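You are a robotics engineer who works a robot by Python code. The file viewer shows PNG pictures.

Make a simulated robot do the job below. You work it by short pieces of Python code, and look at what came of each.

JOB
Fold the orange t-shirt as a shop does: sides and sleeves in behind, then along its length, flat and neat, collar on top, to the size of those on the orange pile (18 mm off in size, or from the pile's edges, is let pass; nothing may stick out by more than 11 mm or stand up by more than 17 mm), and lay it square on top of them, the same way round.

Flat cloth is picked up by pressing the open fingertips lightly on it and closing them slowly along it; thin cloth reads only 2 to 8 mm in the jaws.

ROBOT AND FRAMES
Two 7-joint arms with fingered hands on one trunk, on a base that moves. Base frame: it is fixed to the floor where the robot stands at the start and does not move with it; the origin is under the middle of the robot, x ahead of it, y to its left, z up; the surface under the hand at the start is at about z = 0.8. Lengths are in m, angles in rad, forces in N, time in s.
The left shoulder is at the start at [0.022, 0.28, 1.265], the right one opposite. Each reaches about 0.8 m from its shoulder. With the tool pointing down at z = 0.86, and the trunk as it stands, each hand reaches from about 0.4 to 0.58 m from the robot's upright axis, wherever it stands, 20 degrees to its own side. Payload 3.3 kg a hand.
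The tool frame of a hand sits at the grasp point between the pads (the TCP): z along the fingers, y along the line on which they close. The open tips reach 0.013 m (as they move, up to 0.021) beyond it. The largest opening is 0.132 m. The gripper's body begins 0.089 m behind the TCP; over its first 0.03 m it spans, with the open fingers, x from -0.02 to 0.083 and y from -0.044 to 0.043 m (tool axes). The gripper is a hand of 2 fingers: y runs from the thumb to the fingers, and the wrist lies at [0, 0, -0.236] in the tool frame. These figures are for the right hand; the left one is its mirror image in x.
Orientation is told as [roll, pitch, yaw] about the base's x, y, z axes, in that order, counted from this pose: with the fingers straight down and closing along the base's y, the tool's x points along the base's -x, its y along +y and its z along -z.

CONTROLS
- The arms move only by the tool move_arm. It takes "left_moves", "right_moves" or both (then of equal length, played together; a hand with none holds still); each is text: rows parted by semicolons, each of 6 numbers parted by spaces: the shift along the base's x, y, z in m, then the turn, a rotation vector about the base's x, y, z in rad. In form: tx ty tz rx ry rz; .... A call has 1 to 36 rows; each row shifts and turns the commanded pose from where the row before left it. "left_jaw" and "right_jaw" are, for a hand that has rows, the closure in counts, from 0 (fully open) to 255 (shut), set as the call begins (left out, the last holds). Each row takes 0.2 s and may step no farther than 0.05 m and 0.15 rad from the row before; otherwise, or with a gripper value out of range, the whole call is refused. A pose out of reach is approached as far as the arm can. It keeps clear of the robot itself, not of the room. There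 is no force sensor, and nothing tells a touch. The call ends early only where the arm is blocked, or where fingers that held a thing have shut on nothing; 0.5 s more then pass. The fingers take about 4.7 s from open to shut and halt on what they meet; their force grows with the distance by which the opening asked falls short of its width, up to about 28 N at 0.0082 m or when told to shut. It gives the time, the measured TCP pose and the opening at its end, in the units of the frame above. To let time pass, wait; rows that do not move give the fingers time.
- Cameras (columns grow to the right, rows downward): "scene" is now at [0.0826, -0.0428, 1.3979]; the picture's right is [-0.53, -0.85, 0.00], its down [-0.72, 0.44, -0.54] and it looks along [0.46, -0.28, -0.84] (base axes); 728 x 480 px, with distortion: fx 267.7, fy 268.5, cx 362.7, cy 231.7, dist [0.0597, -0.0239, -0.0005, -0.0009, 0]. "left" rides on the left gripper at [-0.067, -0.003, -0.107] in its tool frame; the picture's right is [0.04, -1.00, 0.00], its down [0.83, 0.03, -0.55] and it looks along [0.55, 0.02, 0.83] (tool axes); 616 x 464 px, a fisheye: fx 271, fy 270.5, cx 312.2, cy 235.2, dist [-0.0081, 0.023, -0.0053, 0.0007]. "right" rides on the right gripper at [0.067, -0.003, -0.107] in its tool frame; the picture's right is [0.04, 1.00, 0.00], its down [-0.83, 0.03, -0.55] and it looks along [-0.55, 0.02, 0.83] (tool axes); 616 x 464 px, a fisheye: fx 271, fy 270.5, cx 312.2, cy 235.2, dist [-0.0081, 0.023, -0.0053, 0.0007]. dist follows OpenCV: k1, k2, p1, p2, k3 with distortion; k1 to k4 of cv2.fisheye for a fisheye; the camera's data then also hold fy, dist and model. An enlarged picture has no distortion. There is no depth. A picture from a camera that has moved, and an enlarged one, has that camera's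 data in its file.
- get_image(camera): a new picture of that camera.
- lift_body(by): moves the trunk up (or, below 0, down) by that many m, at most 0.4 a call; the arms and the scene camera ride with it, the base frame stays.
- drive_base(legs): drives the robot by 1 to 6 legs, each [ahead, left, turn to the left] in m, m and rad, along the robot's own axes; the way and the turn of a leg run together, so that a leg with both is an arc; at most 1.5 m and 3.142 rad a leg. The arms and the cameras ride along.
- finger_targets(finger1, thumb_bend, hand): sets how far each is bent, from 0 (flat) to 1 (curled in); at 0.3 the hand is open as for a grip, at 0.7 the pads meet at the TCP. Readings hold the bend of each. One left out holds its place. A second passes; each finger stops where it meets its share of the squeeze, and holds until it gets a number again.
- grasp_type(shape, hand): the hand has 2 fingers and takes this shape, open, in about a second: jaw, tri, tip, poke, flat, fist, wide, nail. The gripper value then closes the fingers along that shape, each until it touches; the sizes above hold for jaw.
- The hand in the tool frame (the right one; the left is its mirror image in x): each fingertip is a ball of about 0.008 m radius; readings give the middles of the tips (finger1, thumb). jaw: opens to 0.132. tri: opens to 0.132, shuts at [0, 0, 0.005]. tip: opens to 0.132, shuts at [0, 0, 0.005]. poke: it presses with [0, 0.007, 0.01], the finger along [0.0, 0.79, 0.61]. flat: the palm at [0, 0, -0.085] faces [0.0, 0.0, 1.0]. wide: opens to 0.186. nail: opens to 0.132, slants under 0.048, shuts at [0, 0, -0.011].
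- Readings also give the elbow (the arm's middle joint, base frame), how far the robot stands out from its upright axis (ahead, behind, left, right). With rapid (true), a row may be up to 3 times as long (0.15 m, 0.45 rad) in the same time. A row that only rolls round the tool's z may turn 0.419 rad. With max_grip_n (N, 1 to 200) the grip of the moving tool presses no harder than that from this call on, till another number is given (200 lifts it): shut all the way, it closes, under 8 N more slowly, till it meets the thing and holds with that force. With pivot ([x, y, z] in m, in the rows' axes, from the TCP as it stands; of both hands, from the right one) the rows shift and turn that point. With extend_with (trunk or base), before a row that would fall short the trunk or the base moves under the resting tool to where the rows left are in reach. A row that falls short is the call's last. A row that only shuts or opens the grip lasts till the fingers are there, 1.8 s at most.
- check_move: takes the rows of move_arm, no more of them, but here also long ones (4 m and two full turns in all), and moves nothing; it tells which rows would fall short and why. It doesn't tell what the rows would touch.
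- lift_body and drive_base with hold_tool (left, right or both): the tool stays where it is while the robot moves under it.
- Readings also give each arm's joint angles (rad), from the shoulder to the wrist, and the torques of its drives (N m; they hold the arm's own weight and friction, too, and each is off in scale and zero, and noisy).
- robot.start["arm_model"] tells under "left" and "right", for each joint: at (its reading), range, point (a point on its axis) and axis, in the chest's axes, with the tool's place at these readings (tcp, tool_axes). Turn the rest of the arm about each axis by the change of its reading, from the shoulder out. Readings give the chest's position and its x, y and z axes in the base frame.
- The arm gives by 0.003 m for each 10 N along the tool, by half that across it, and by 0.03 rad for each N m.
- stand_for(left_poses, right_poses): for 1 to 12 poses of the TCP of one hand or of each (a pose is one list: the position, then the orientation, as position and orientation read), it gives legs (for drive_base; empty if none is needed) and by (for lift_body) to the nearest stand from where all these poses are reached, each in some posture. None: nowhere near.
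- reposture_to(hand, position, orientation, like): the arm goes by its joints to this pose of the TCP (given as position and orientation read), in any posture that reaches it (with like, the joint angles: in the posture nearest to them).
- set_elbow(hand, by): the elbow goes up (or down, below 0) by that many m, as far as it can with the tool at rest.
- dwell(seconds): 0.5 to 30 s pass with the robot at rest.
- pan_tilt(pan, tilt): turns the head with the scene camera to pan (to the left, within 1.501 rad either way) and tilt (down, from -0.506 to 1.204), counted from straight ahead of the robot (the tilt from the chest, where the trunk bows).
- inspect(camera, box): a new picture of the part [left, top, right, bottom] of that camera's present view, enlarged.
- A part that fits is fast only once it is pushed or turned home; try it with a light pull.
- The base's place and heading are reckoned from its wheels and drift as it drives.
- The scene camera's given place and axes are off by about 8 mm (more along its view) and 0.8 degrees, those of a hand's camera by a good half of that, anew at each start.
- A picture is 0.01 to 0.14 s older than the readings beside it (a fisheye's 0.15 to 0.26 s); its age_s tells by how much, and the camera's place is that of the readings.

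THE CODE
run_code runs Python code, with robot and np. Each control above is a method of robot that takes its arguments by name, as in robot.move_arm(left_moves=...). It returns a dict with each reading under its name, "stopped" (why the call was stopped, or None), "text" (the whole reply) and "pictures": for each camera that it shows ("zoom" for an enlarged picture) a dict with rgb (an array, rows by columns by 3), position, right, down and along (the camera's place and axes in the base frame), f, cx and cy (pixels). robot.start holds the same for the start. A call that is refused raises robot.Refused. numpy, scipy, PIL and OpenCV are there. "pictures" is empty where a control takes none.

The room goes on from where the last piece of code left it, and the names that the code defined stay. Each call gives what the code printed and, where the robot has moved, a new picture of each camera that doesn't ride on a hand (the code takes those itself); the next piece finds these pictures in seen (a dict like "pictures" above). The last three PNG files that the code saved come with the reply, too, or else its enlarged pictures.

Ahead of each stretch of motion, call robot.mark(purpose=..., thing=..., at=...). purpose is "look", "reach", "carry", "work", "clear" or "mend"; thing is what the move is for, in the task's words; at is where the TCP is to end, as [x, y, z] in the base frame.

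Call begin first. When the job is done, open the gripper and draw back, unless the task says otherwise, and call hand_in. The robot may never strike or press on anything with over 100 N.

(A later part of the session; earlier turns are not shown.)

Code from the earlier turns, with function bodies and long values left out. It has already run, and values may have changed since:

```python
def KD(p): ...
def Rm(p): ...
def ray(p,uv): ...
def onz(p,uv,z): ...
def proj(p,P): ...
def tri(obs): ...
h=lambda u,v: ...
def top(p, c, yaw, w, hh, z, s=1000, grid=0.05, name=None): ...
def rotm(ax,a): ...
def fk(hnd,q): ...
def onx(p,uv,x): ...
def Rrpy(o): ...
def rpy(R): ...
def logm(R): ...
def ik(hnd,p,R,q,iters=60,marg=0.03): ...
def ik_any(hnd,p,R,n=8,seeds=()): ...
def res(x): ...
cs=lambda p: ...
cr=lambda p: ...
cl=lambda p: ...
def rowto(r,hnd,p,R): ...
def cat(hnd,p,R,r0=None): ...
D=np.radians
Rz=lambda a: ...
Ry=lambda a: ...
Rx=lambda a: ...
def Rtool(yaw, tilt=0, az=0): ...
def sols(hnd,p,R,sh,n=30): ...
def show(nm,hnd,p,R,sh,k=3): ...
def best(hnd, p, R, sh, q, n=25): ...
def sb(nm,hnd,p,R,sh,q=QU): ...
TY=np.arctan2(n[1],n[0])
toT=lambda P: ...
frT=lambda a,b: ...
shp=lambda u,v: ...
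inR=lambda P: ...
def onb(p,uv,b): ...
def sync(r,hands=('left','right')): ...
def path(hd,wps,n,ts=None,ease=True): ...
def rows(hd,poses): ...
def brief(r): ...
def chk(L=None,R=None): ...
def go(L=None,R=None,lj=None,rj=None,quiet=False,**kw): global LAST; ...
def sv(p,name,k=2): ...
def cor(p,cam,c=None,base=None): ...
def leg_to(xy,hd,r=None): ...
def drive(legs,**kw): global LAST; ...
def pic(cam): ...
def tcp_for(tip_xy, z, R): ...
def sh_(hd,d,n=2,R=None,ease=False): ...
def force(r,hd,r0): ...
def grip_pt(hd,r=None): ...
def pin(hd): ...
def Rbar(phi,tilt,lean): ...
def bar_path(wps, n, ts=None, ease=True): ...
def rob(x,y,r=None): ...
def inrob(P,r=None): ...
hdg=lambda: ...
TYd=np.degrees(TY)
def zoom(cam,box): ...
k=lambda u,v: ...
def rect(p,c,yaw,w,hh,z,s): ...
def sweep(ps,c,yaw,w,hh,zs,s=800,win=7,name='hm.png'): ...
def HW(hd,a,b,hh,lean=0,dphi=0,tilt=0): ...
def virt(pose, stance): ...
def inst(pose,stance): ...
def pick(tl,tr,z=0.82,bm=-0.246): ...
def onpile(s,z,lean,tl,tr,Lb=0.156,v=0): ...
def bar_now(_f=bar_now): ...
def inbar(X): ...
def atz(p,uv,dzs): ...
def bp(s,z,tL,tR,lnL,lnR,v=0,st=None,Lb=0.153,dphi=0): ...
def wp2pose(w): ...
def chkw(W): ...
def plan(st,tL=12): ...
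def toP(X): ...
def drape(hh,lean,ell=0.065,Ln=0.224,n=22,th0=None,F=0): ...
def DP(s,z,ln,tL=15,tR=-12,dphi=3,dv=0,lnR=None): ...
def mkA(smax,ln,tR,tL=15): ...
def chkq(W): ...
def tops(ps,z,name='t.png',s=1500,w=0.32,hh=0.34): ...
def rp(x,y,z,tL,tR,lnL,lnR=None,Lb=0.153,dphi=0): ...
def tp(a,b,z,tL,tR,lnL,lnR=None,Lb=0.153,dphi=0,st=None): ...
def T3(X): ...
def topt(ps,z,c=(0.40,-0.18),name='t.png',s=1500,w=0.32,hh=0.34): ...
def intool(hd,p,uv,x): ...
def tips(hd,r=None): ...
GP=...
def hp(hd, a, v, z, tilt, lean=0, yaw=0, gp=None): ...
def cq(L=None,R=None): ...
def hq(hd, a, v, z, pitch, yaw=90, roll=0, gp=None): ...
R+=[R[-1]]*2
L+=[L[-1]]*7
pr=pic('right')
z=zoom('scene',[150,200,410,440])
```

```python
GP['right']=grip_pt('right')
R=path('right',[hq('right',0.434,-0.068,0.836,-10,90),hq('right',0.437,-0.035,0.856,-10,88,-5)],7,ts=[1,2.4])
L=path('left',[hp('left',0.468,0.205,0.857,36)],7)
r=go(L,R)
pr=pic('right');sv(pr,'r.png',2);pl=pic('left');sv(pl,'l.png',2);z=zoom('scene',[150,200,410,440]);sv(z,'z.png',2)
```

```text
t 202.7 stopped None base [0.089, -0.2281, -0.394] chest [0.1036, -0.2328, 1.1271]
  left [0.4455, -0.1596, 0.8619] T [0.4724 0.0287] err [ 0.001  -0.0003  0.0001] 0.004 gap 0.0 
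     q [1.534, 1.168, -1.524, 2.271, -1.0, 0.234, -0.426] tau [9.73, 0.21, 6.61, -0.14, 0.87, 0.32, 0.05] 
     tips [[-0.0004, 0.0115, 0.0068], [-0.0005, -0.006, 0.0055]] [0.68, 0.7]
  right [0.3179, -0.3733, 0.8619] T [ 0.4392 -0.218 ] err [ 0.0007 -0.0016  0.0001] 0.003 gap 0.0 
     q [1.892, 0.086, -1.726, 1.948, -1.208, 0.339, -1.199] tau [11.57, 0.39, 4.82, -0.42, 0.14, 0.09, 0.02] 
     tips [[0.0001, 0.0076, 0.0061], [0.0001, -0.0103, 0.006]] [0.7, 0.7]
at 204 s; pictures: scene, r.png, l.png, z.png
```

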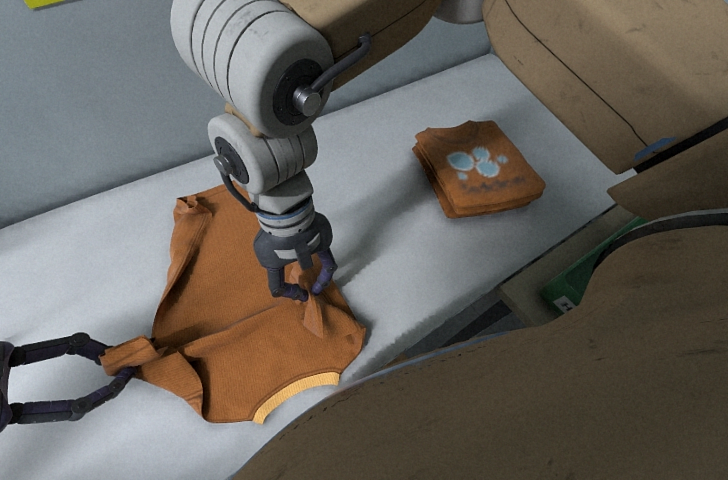

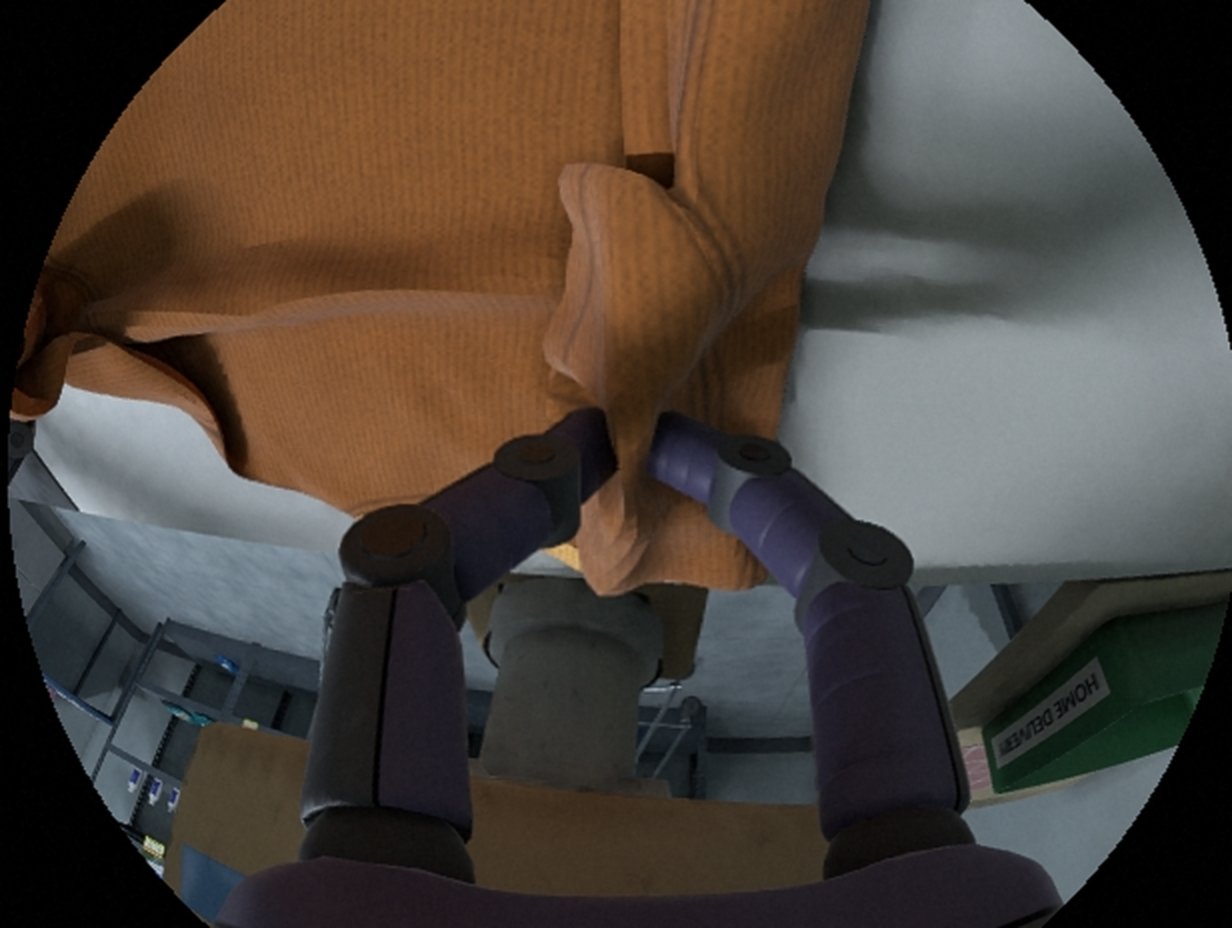

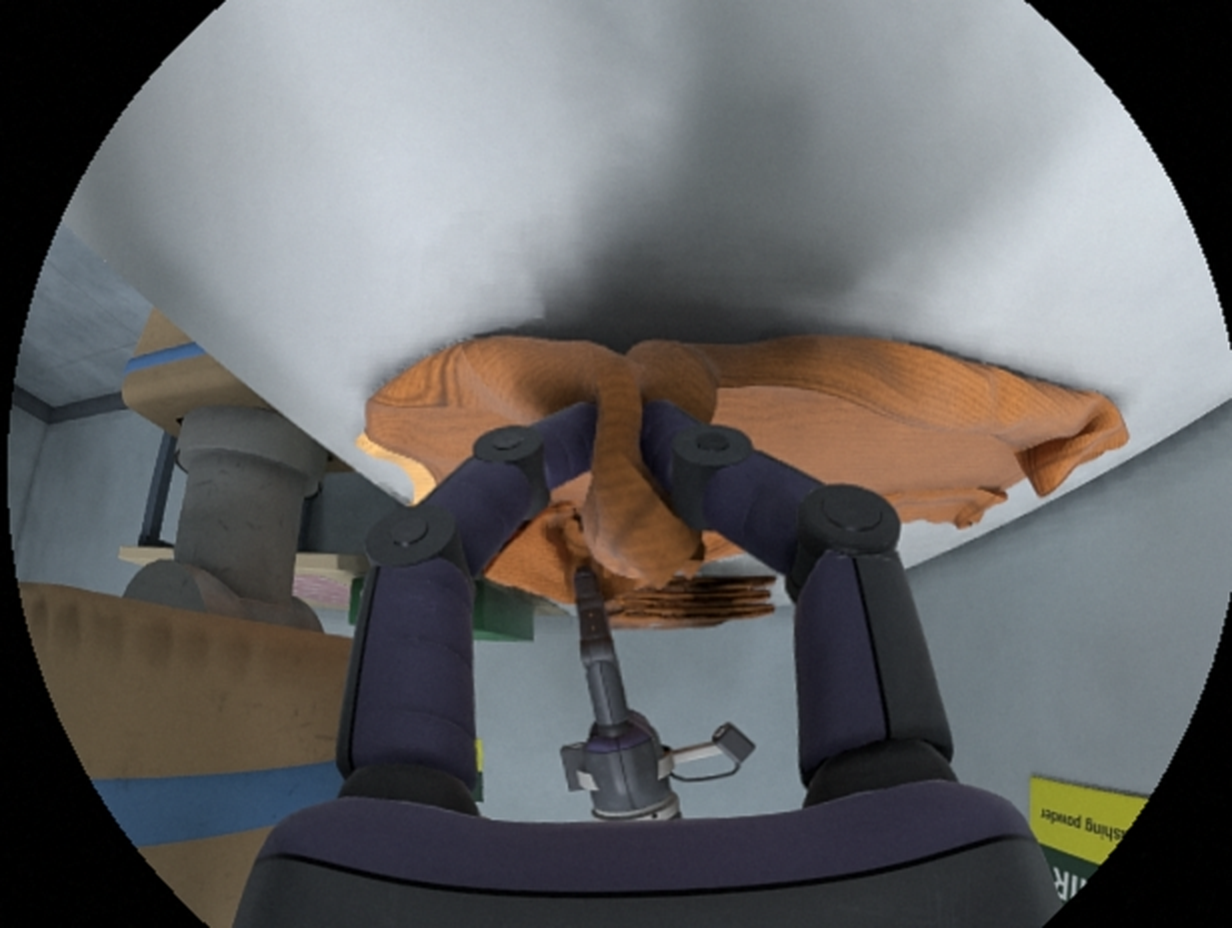

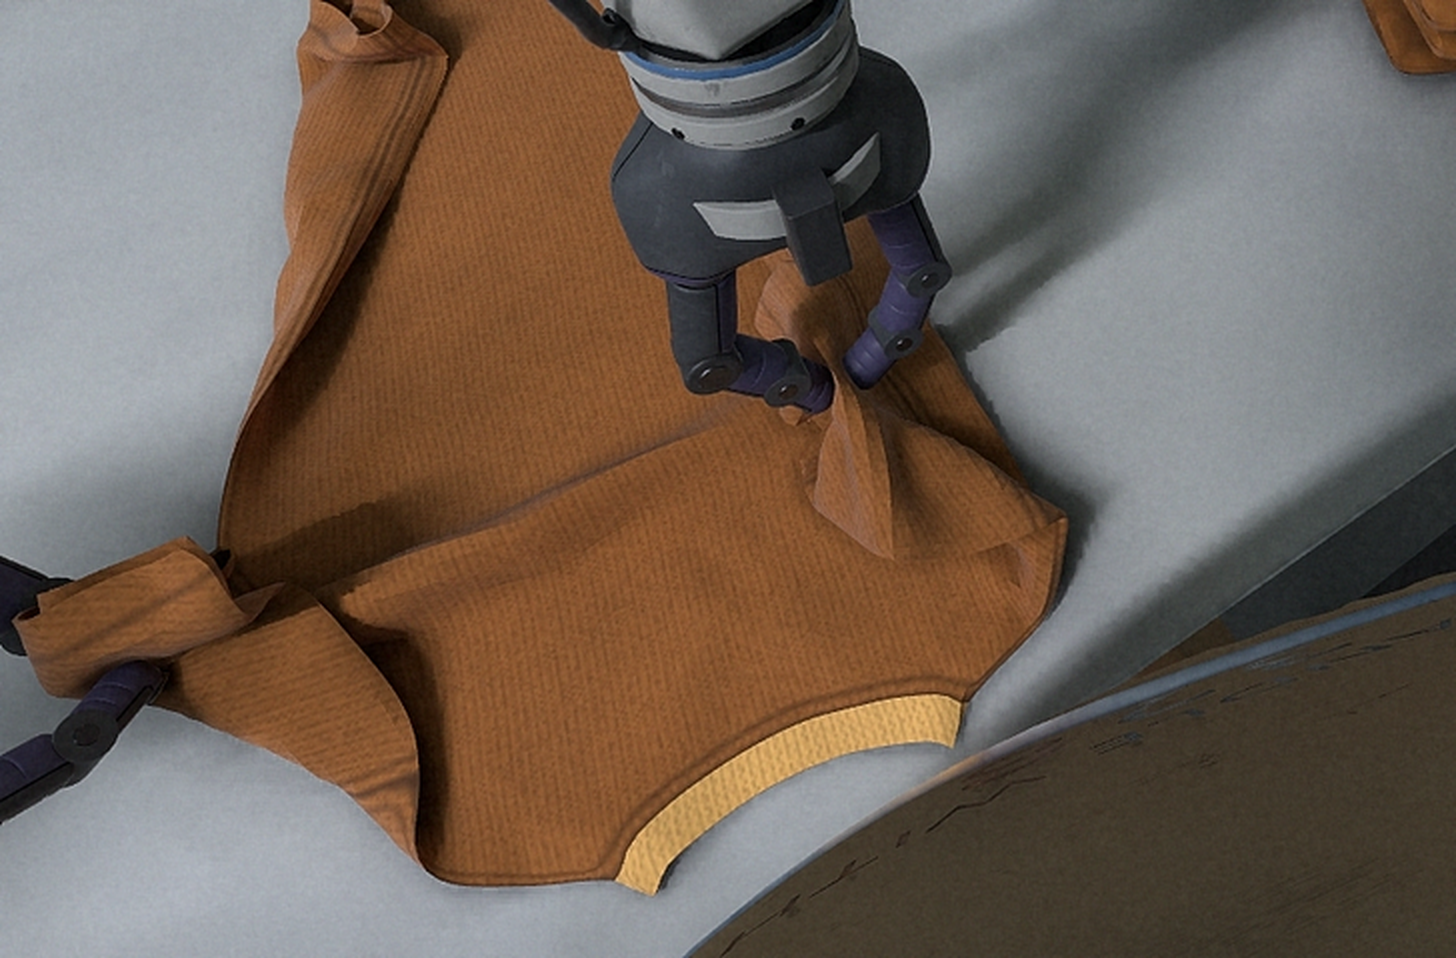

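```python
R=path('right',[hq('right',0.444,0.010,0.853,-10,86,-30)],8)
if chk(None,R):
    r=go(None,R)
    pr=pic('right');sv(pr,'r.png',2);z=zoom('scene',[140,150,430,450]);sv(z,'z.png',2);top(z,frT(0.55,-0.18),TY,0.42,0.54,0.808,s=2000,grid=0.05,name='t.png')
```

```text
every row is in reach
right fingertips at the last pose, as now bent (base frame): [[0.338, -0.339, 0.848], [0.345, -0.326, 0.857]]
t 207.9 stopped None base [0.089, -0.2281, -0.394] chest [0.1035, -0.2332, 1.1271]
  left [0.446, -0.1597, 0.8614] T [0.4729 0.0288] err [ 0.0015 -0.0004 -0.0004] 0.004 gap 0.0 
     q [1.532, 1.168, -1.525, 2.267, -0.998, 0.234, -0.429] tau [9.76, 0.02, 6.42, 0.14, 0.87, 0.28, 0.1] 
     tips [[-0.0004, 0.0115, 0.0068], [-0.0005, -0.006, 0.0055]] [0.68, 0.7]
  right [0.341, -0.3363, 0.8569] T [ 0.4459 -0.1749] err [ 0.0006 -0.0011 -0.0006] 0.005 gap 0.0 
     q [1.676, 0.363, -1.676, 2.075, -0.927, 0.096, -1.37] tau [11.46, -0.13, 5.23, 0.62, 0.84, -0.04, -0.03] 
     tips [[0.0001, 0.0076, 0.0061], [0.0001, -0.0103, 0.006]] [0.7, 0.7]
at 208 s; pictures: scene, r.png, z.png, t.png
```

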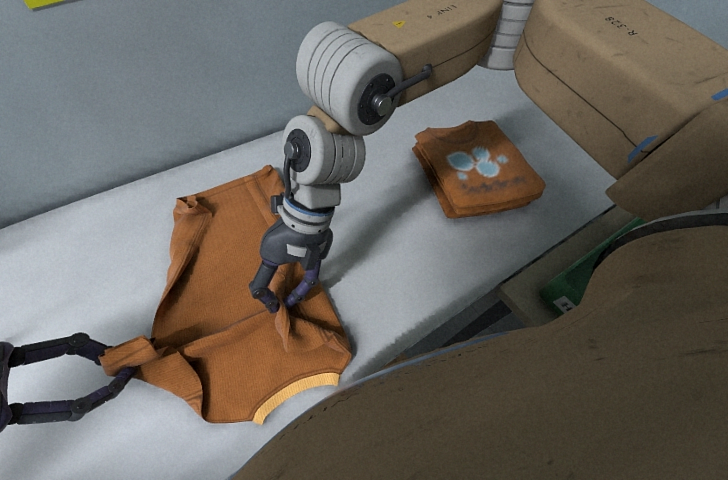

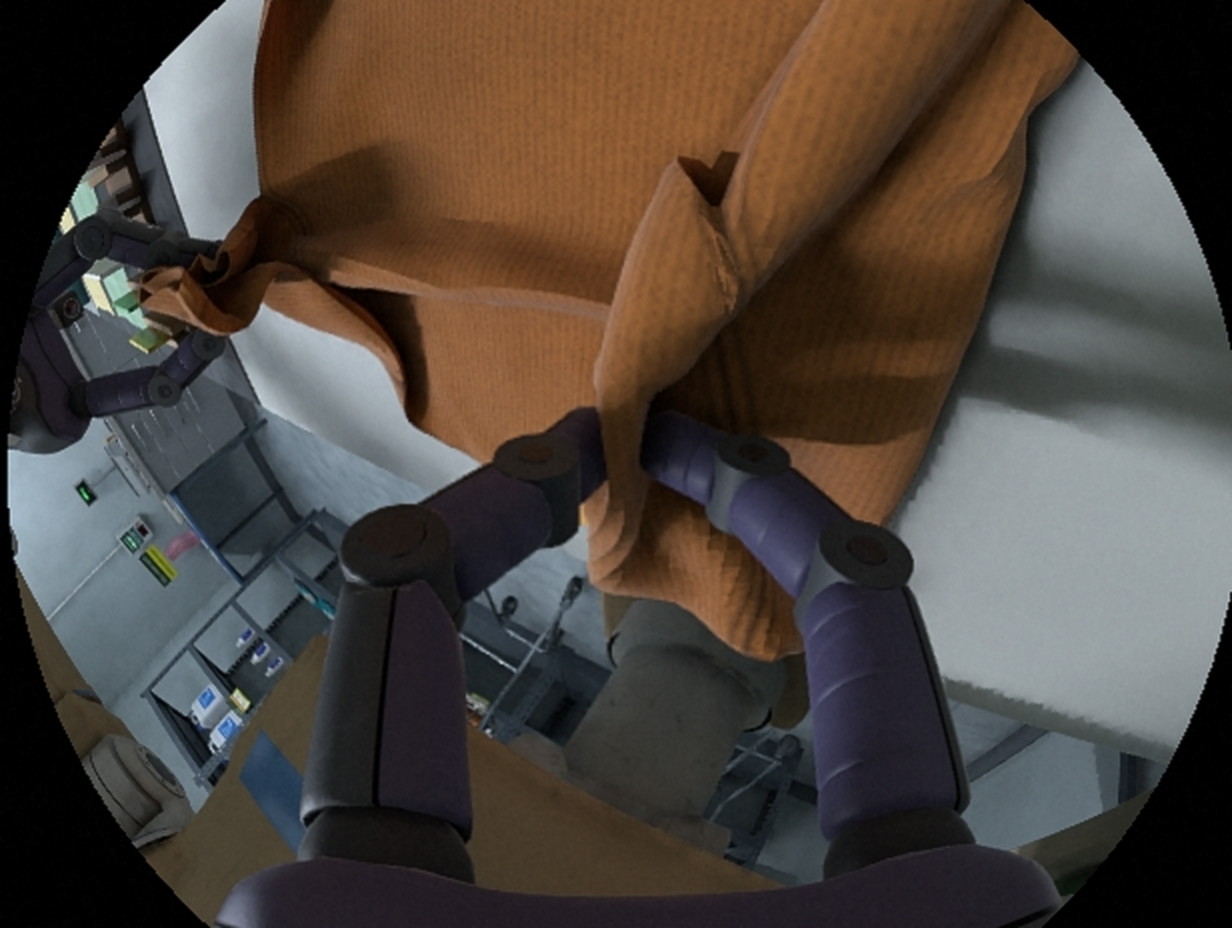

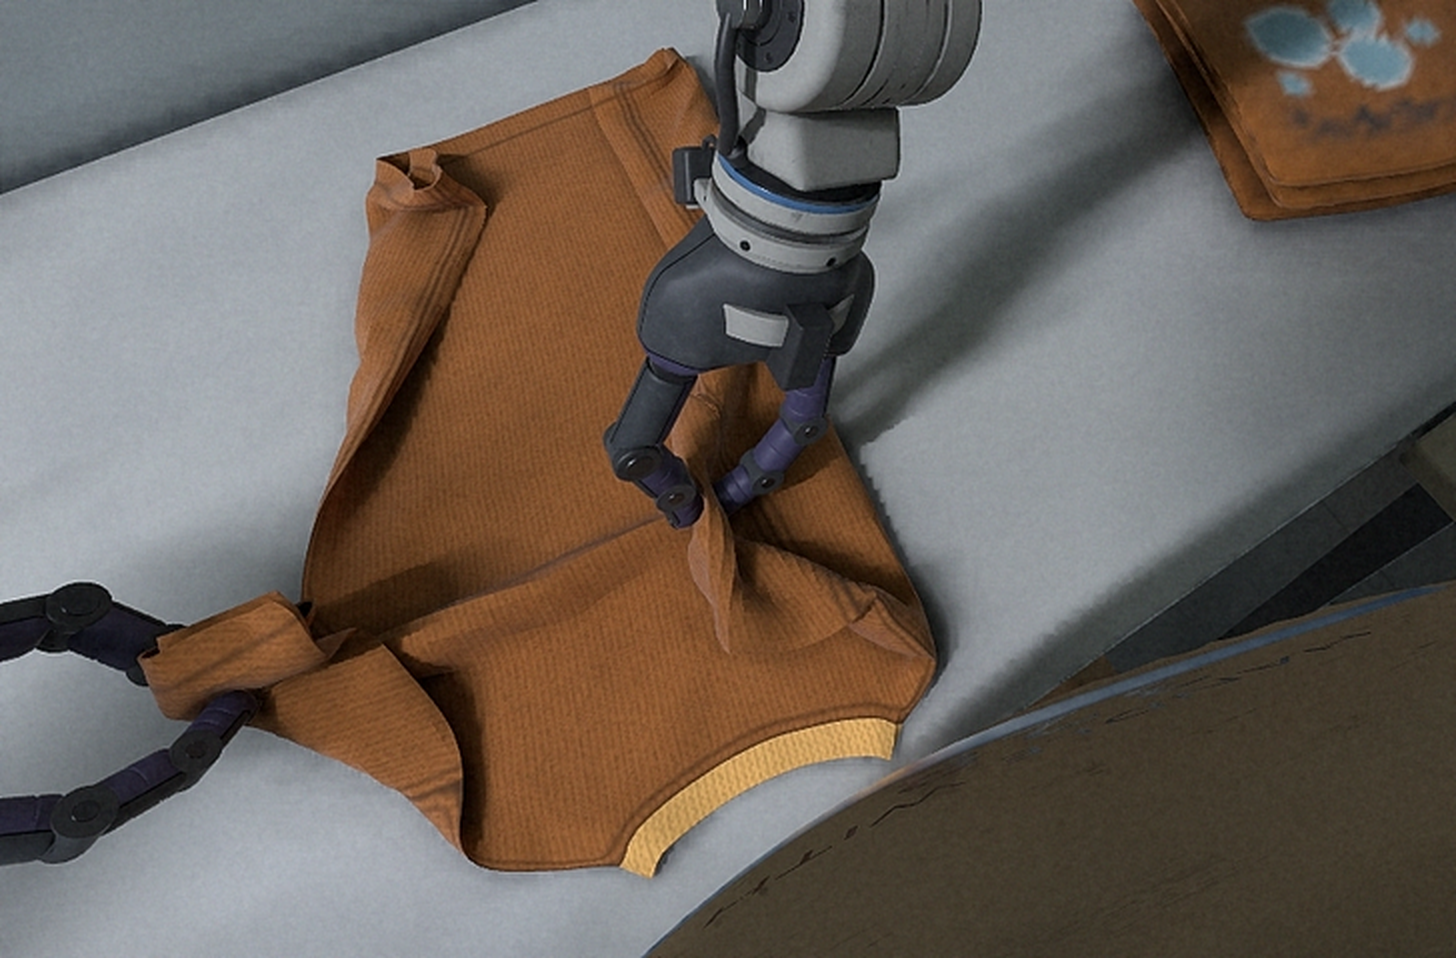

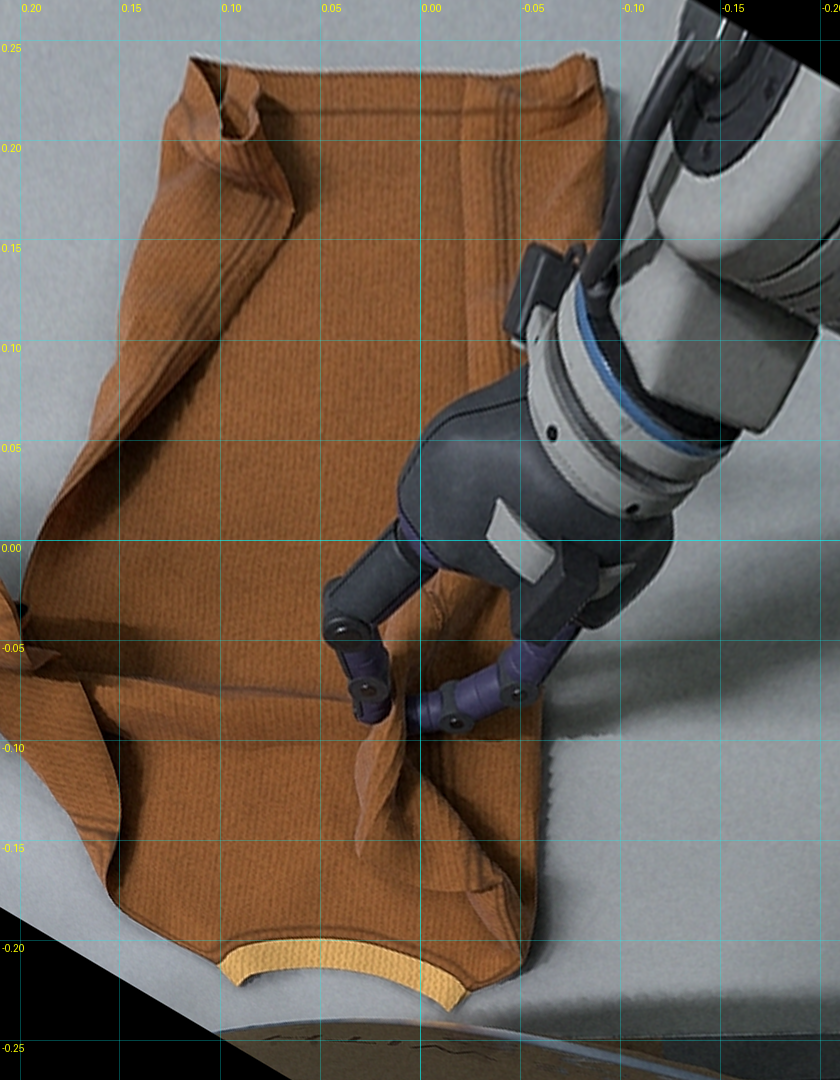

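```python
zl=zoom('left',[235,235,355,330]);sv(zl,'zl.png',2);z2=zoom('scene',[245,270,365,385]);sv(z2,'z.png',2)
```

```text
at 208 s; pictures: zl.png, z.png
```

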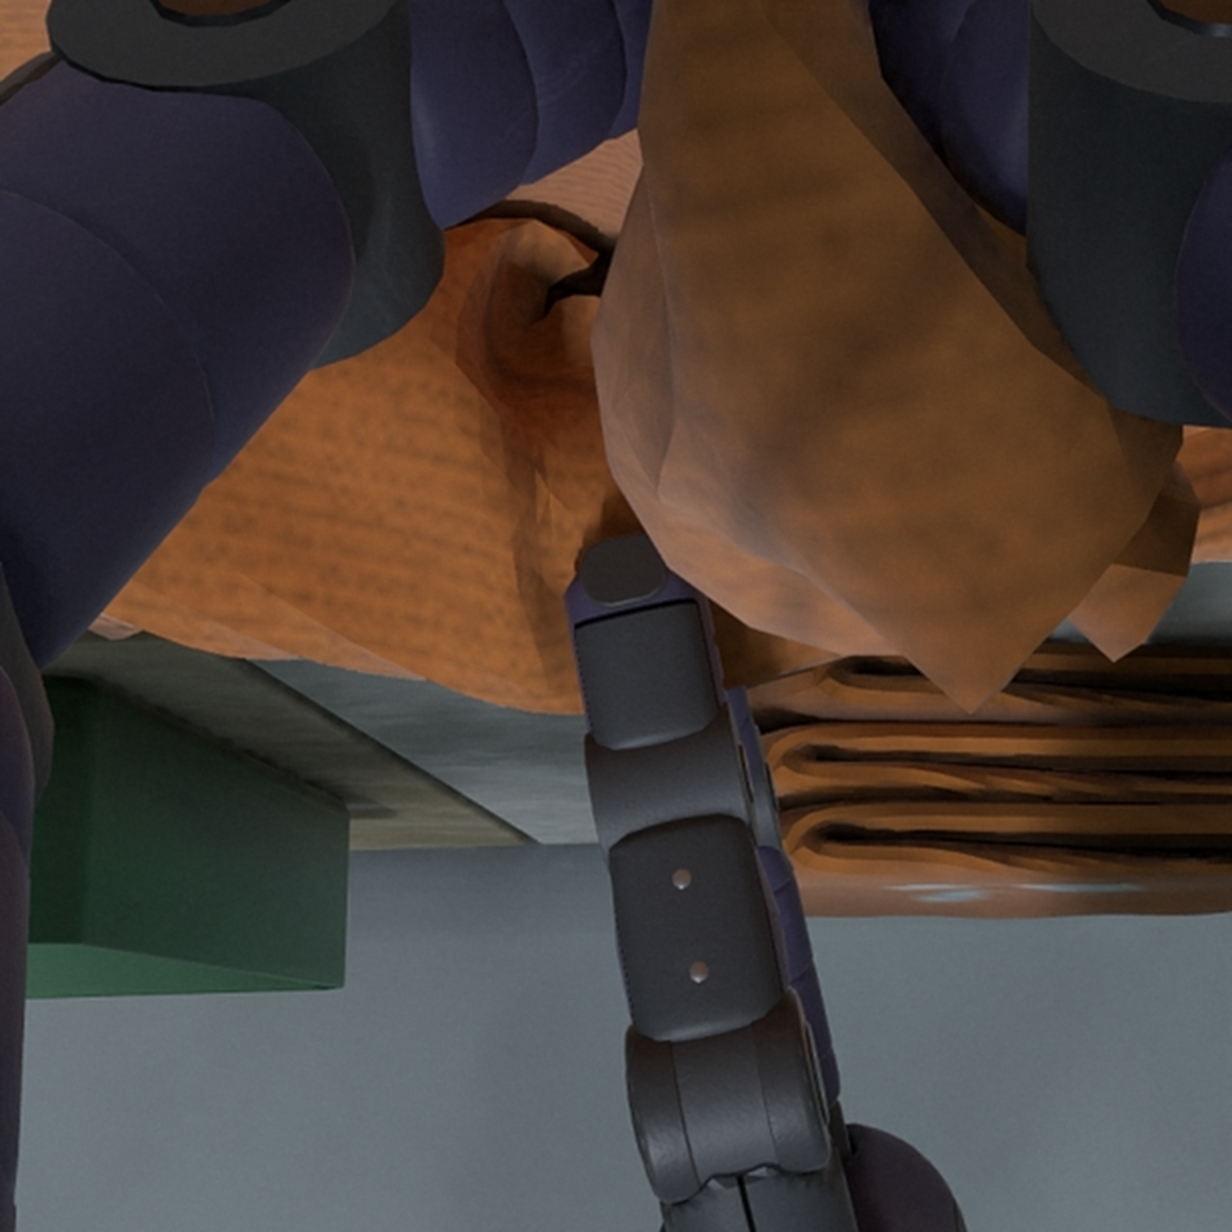

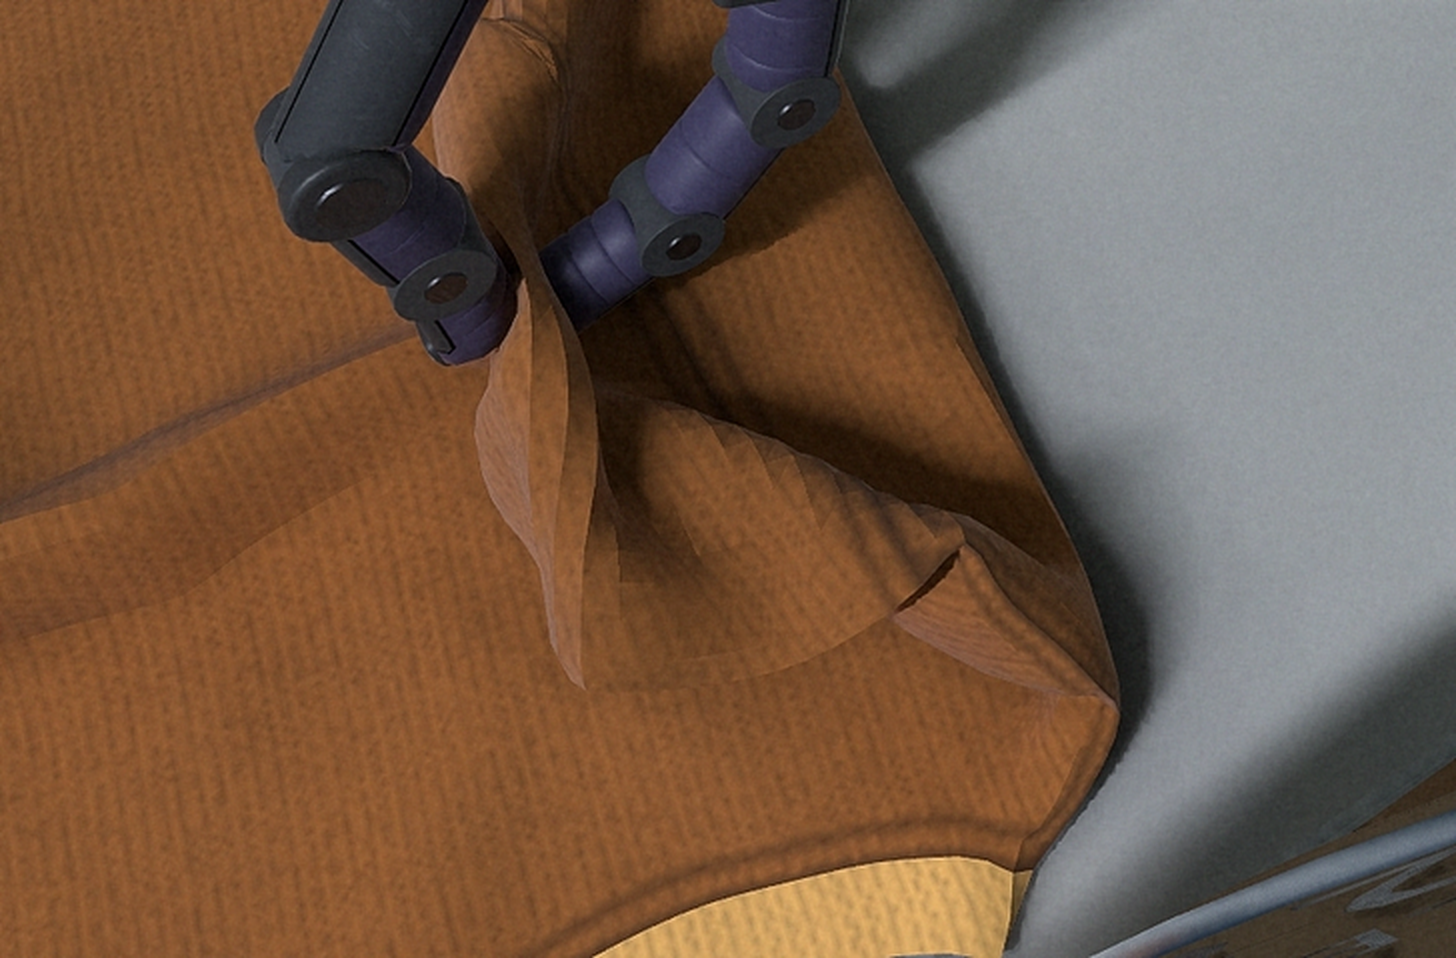

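```python
R=path('right',[hq('right',0.442,-0.008,0.884,-10,86,-42),hq('right',0.444,0.008,0.877,-10,86,-55),hq('right',0.446,0.019,0.856,-10,86,-52),hq('right',0.446,0.014,0.835,-10,86,-35)],15,ts=[0.8,1.4,2.1,3.0])
if chk(None,R):
    r=go(None,R)
    pr=pic('right');sv(pr,'r.png',2);z=zoom('scene',[210,240,390,420]);sv(z,'z.png',2)
```

```text
every row is in reach
right fingertips at the last pose, as now bent (base frame): [[0.342, -0.336, 0.829], [0.349, -0.323, 0.839]]
t 211.4 stopped None base [0.089, -0.2281, -0.394] chest [0.1035, -0.2331, 1.1273]
  left [0.446, -0.1597, 0.8614] T [0.4729 0.0288] err [ 0.0015 -0.0004 -0.0004] 0.004 gap 0.0 
     q [1.532, 1.168, -1.525, 2.267, -0.998, 0.234, -0.429] tau [9.72, -0.55, 6.72, 0.38, 0.86, 0.31, 0.12] 
     tips [[-0.0004, 0.0115, 0.0068], [-0.0005, -0.006, 0.0055]] [0.68, 0.7]
  right [0.3442, -0.334, 0.8386] T [ 0.4479 -0.1715] err [ 0.0006 -0.0013 -0.0005] 0.004 gap 0.0 
     q [1.578, 0.419, -1.691, 2.065, -0.853, 0.04, -1.489] tau [12.32, -0.78, 5.15, 0.5, 0.73, -0.04, 0.03] 
     tips [[0.0001, 0.0076, 0.0061], [0.0001, -0.0103, 0.006]] [0.7, 0.7]
at 211 s; pictures: scene, r.png, z.png
```

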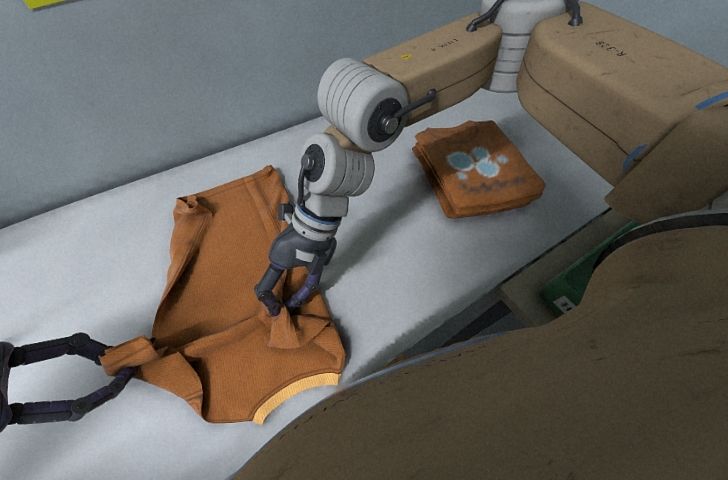

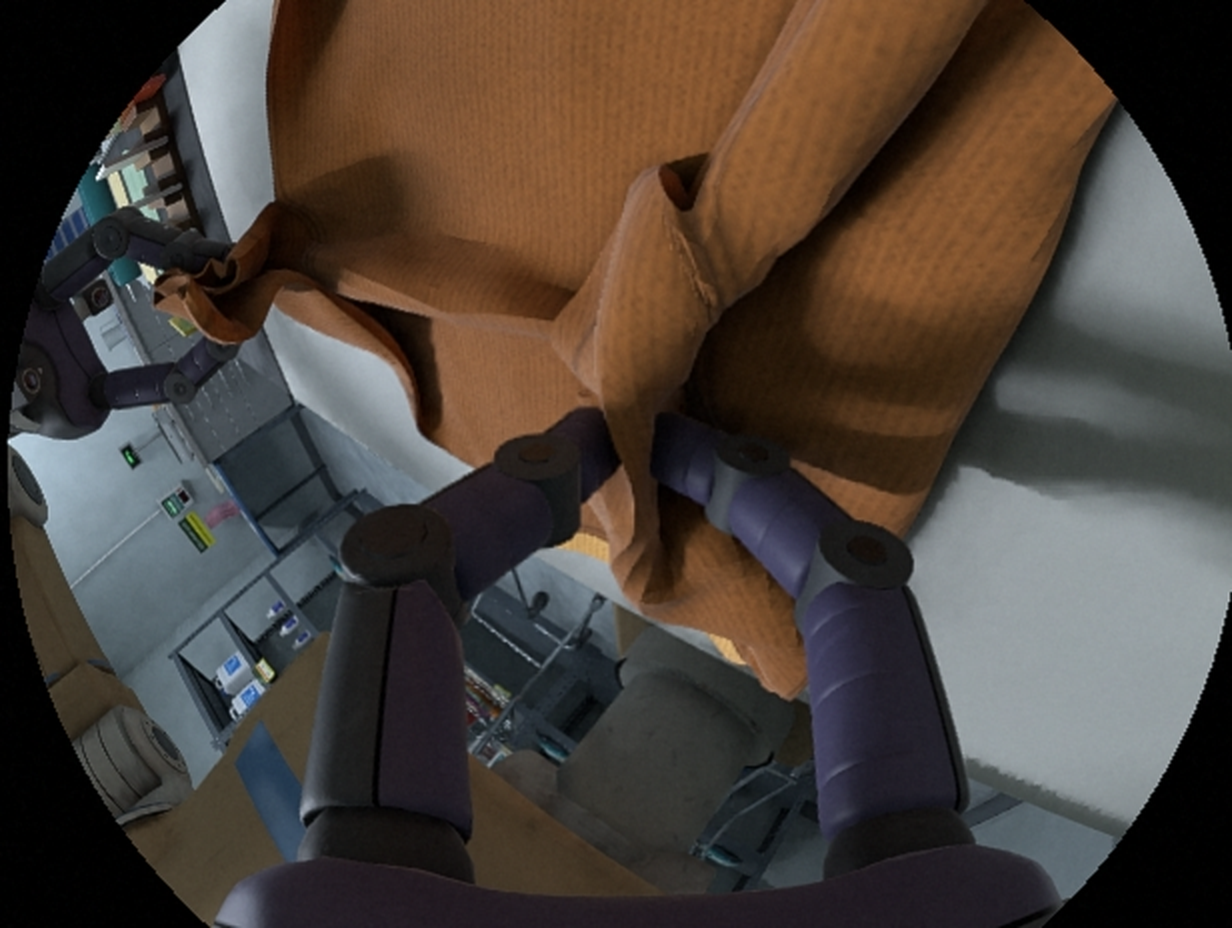

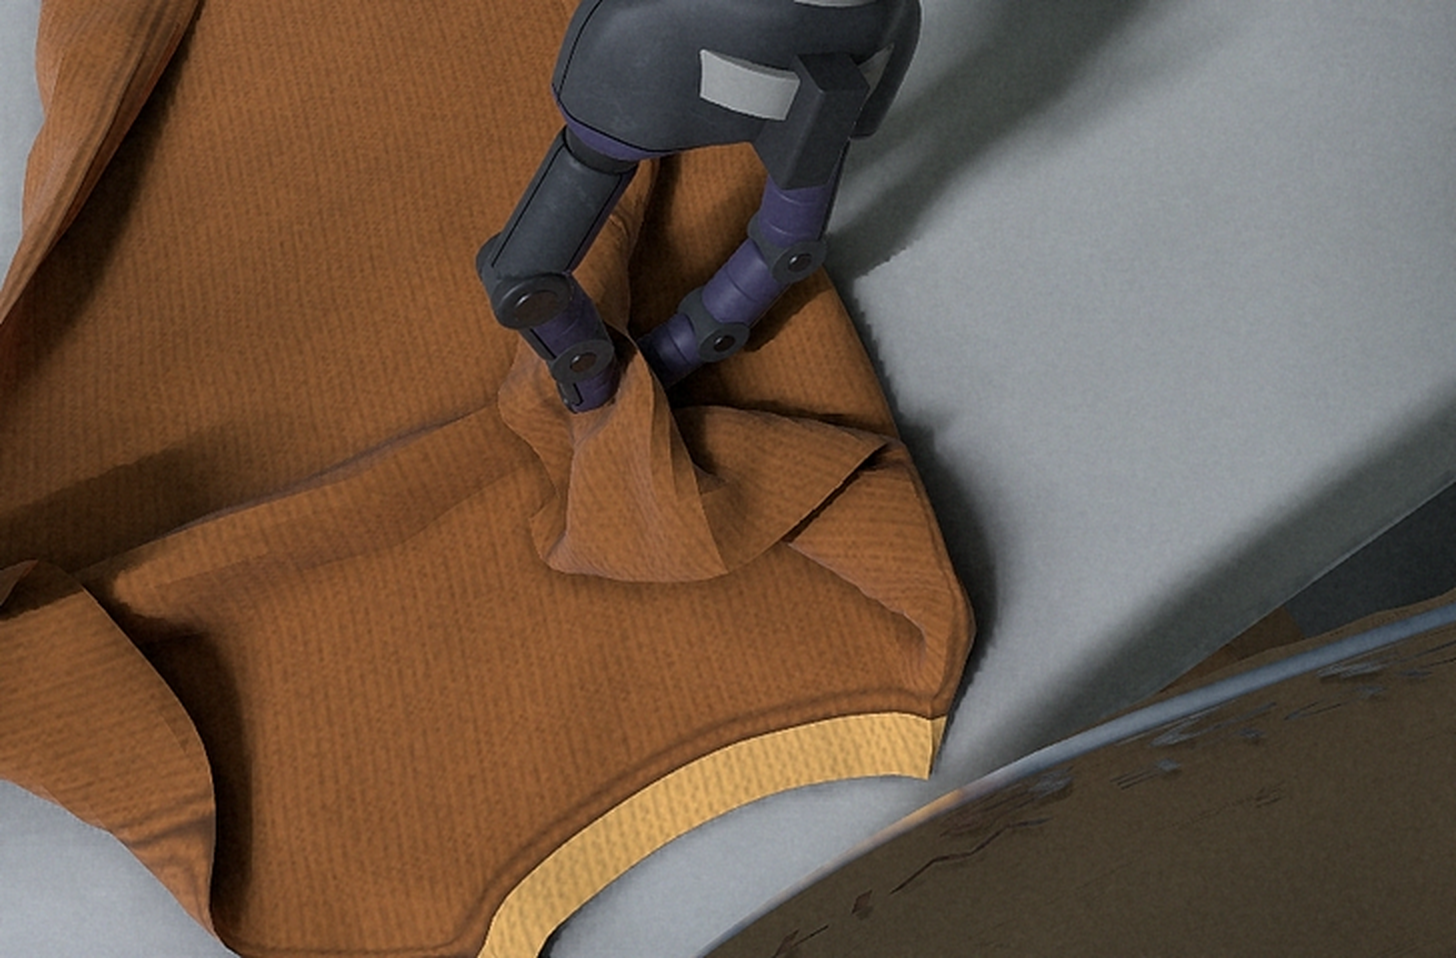

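```python
z=zoom('scene',[140,150,430,450]);top(z,frT(0.55,-0.18),TY,0.42,0.54,0.808,s=2000,grid=0.05,name='t.png')
zr=zoom('right',[270,190,440,370]);sv(zr,'zr.png',2)
top(pr,frT(0.55,-0.18),TY,0.42,0.54,0.810,s=2000,grid=0.05,name='t2.png')
```

```text
at 211 s; pictures: t.png, zr.png, t2.png
```

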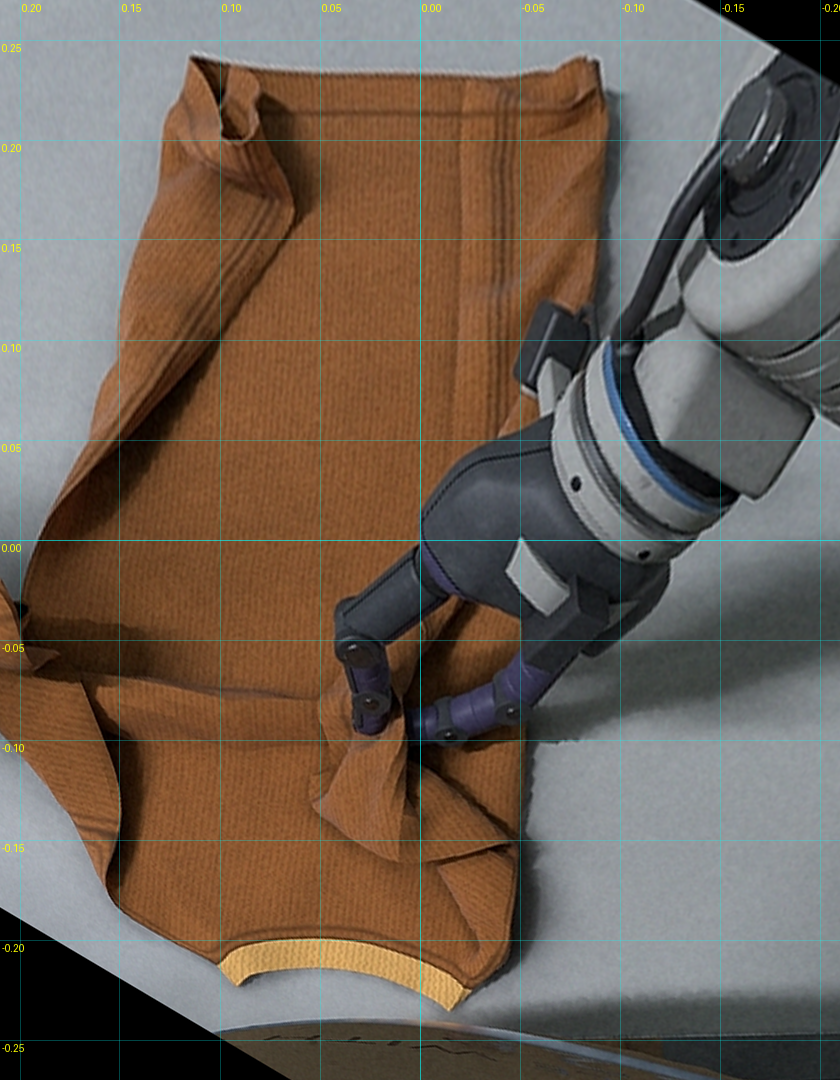

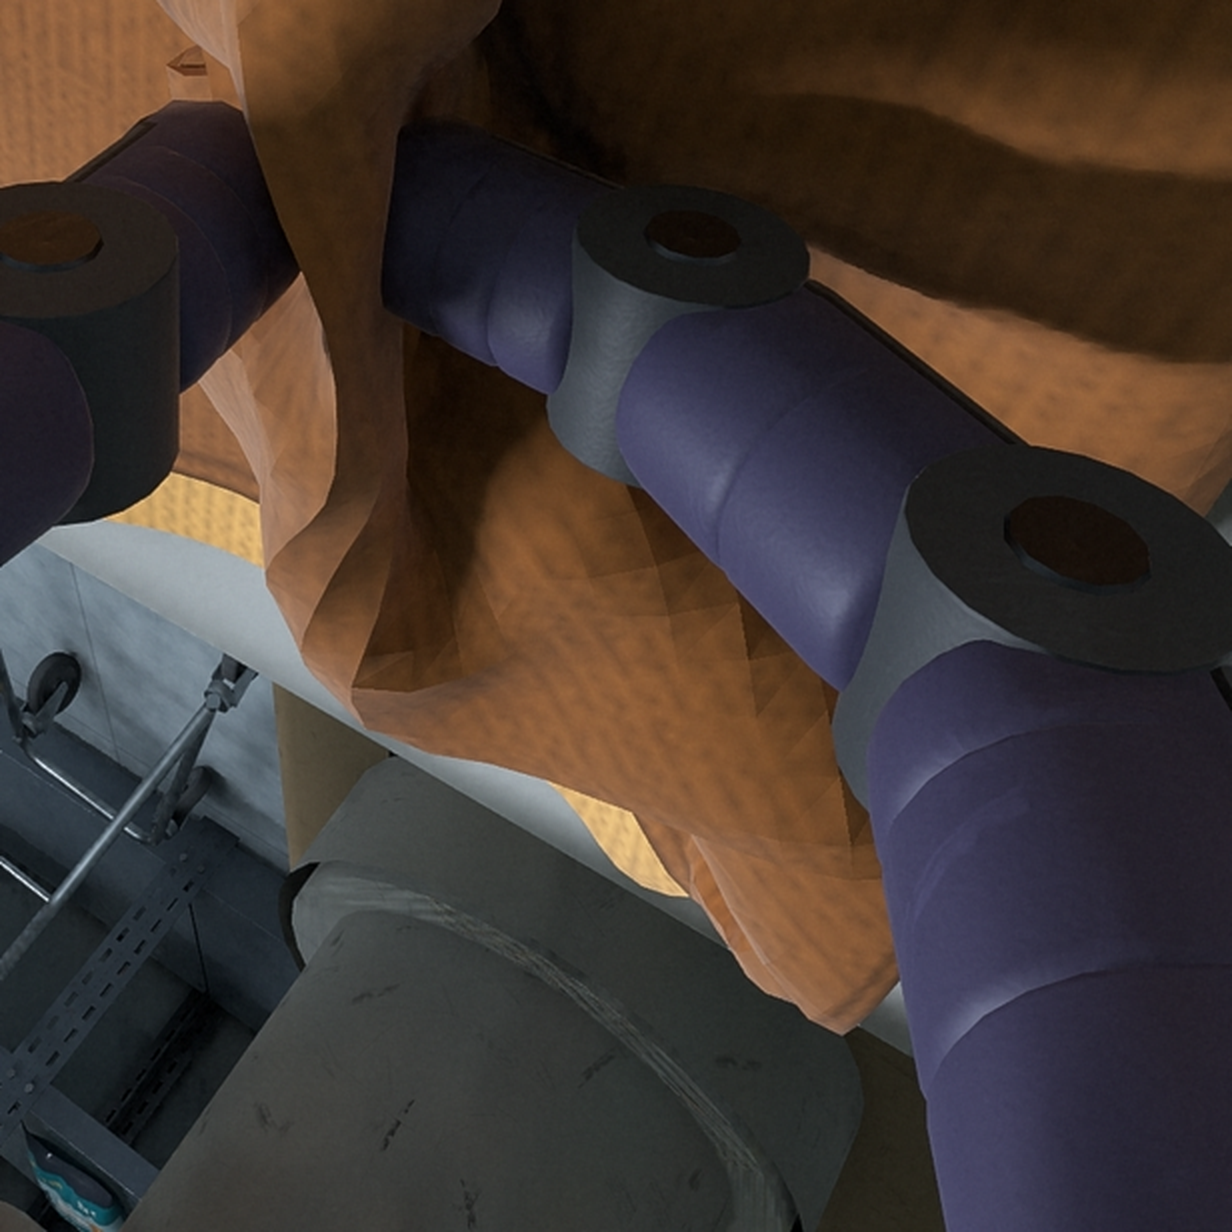

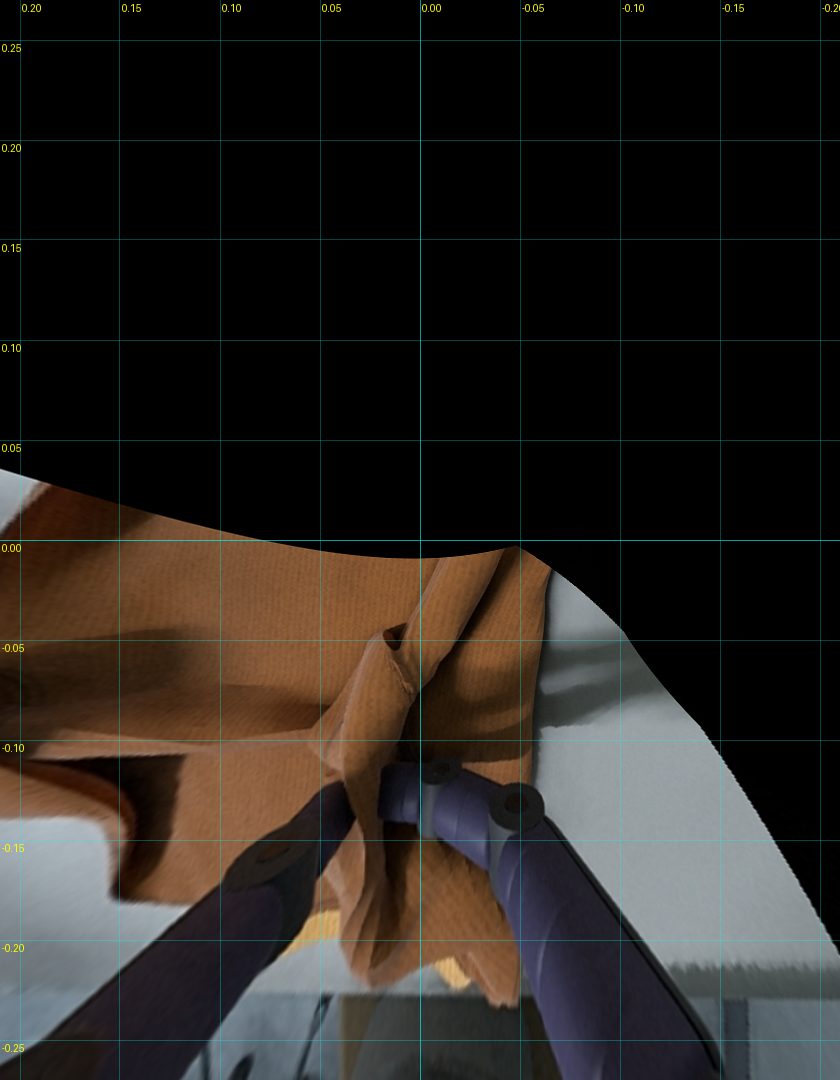

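```python
R=path('right',[hq('right',0.444,0.013,0.8165,-10,87,0)],6)
if chk(None,R):
    r=go(None,R,quiet=True)
    GP['right']=np.array([0,0,0.005])
    R=path('right',[hq('right',0.442,0.017,0.8155,-10,88,0),hq('right',0.441,0.022,0.8150,-10,88,0),hq('right',0.44,0.02,0.845,-10,88,-3),hq('right',0.43,-0.02,0.875,-10,88,-15)],18,ts=[1.0,2.3,2.8,3.6],ease=False)
    r=go(None,R,None,140)
    pr=pic('right');sv(pr,'r.png',2);z=zoom('scene',[210,240,390,420]);sv(z,'z.png',2);z=zoom('scene',[140,150,430,450]);top(z,frT(0.55,-0.18),TY,0.42,0.54,0.808,s=2000,grid=0.05,name='t.png')
```

```text
every row is in reach
right fingertips at the last pose, as now bent (base frame): [[0.339, -0.338, 0.816], [0.347, -0.322, 0.816]]
t 217.0 stopped None base [0.089, -0.2281, -0.394] chest [0.1035, -0.2332, 1.1259]
  left [0.4459, -0.1597, 0.8615] T [0.4728 0.0287] err [ 0.0014 -0.0004 -0.0003] 0.005 gap 0.0 
     q [1.536, 1.169, -1.524, 2.269, -1.0, 0.237, -0.426] tau [9.13, 0.11, 6.63, -0.02, 0.83, 0.33, 0.04] 
     tips [[-0.0004, 0.0115, 0.0068], [-0.0005, -0.006, 0.0055]] [0.68, 0.7]
  right [0.3172, -0.3557, 0.8797] T [ 0.4316 -0.2021] err [ 0.0004 -0.0011 -0.0001] 0.004 gap 0.0592 
     q [1.831, 0.211, -1.609, 2.065, -1.169, 0.264, -1.189] tau [12.16, -0.37, 5.01, -0.56, 0.34, 0.05, -0.03] 
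     tips [[-0.0003, 0.0383, 0.0062], [-0.0008, -0.0379, 0.0039]] [0.52, 0.52]
at 217 s; pictures: scene, r.png, z.png, t.png
```

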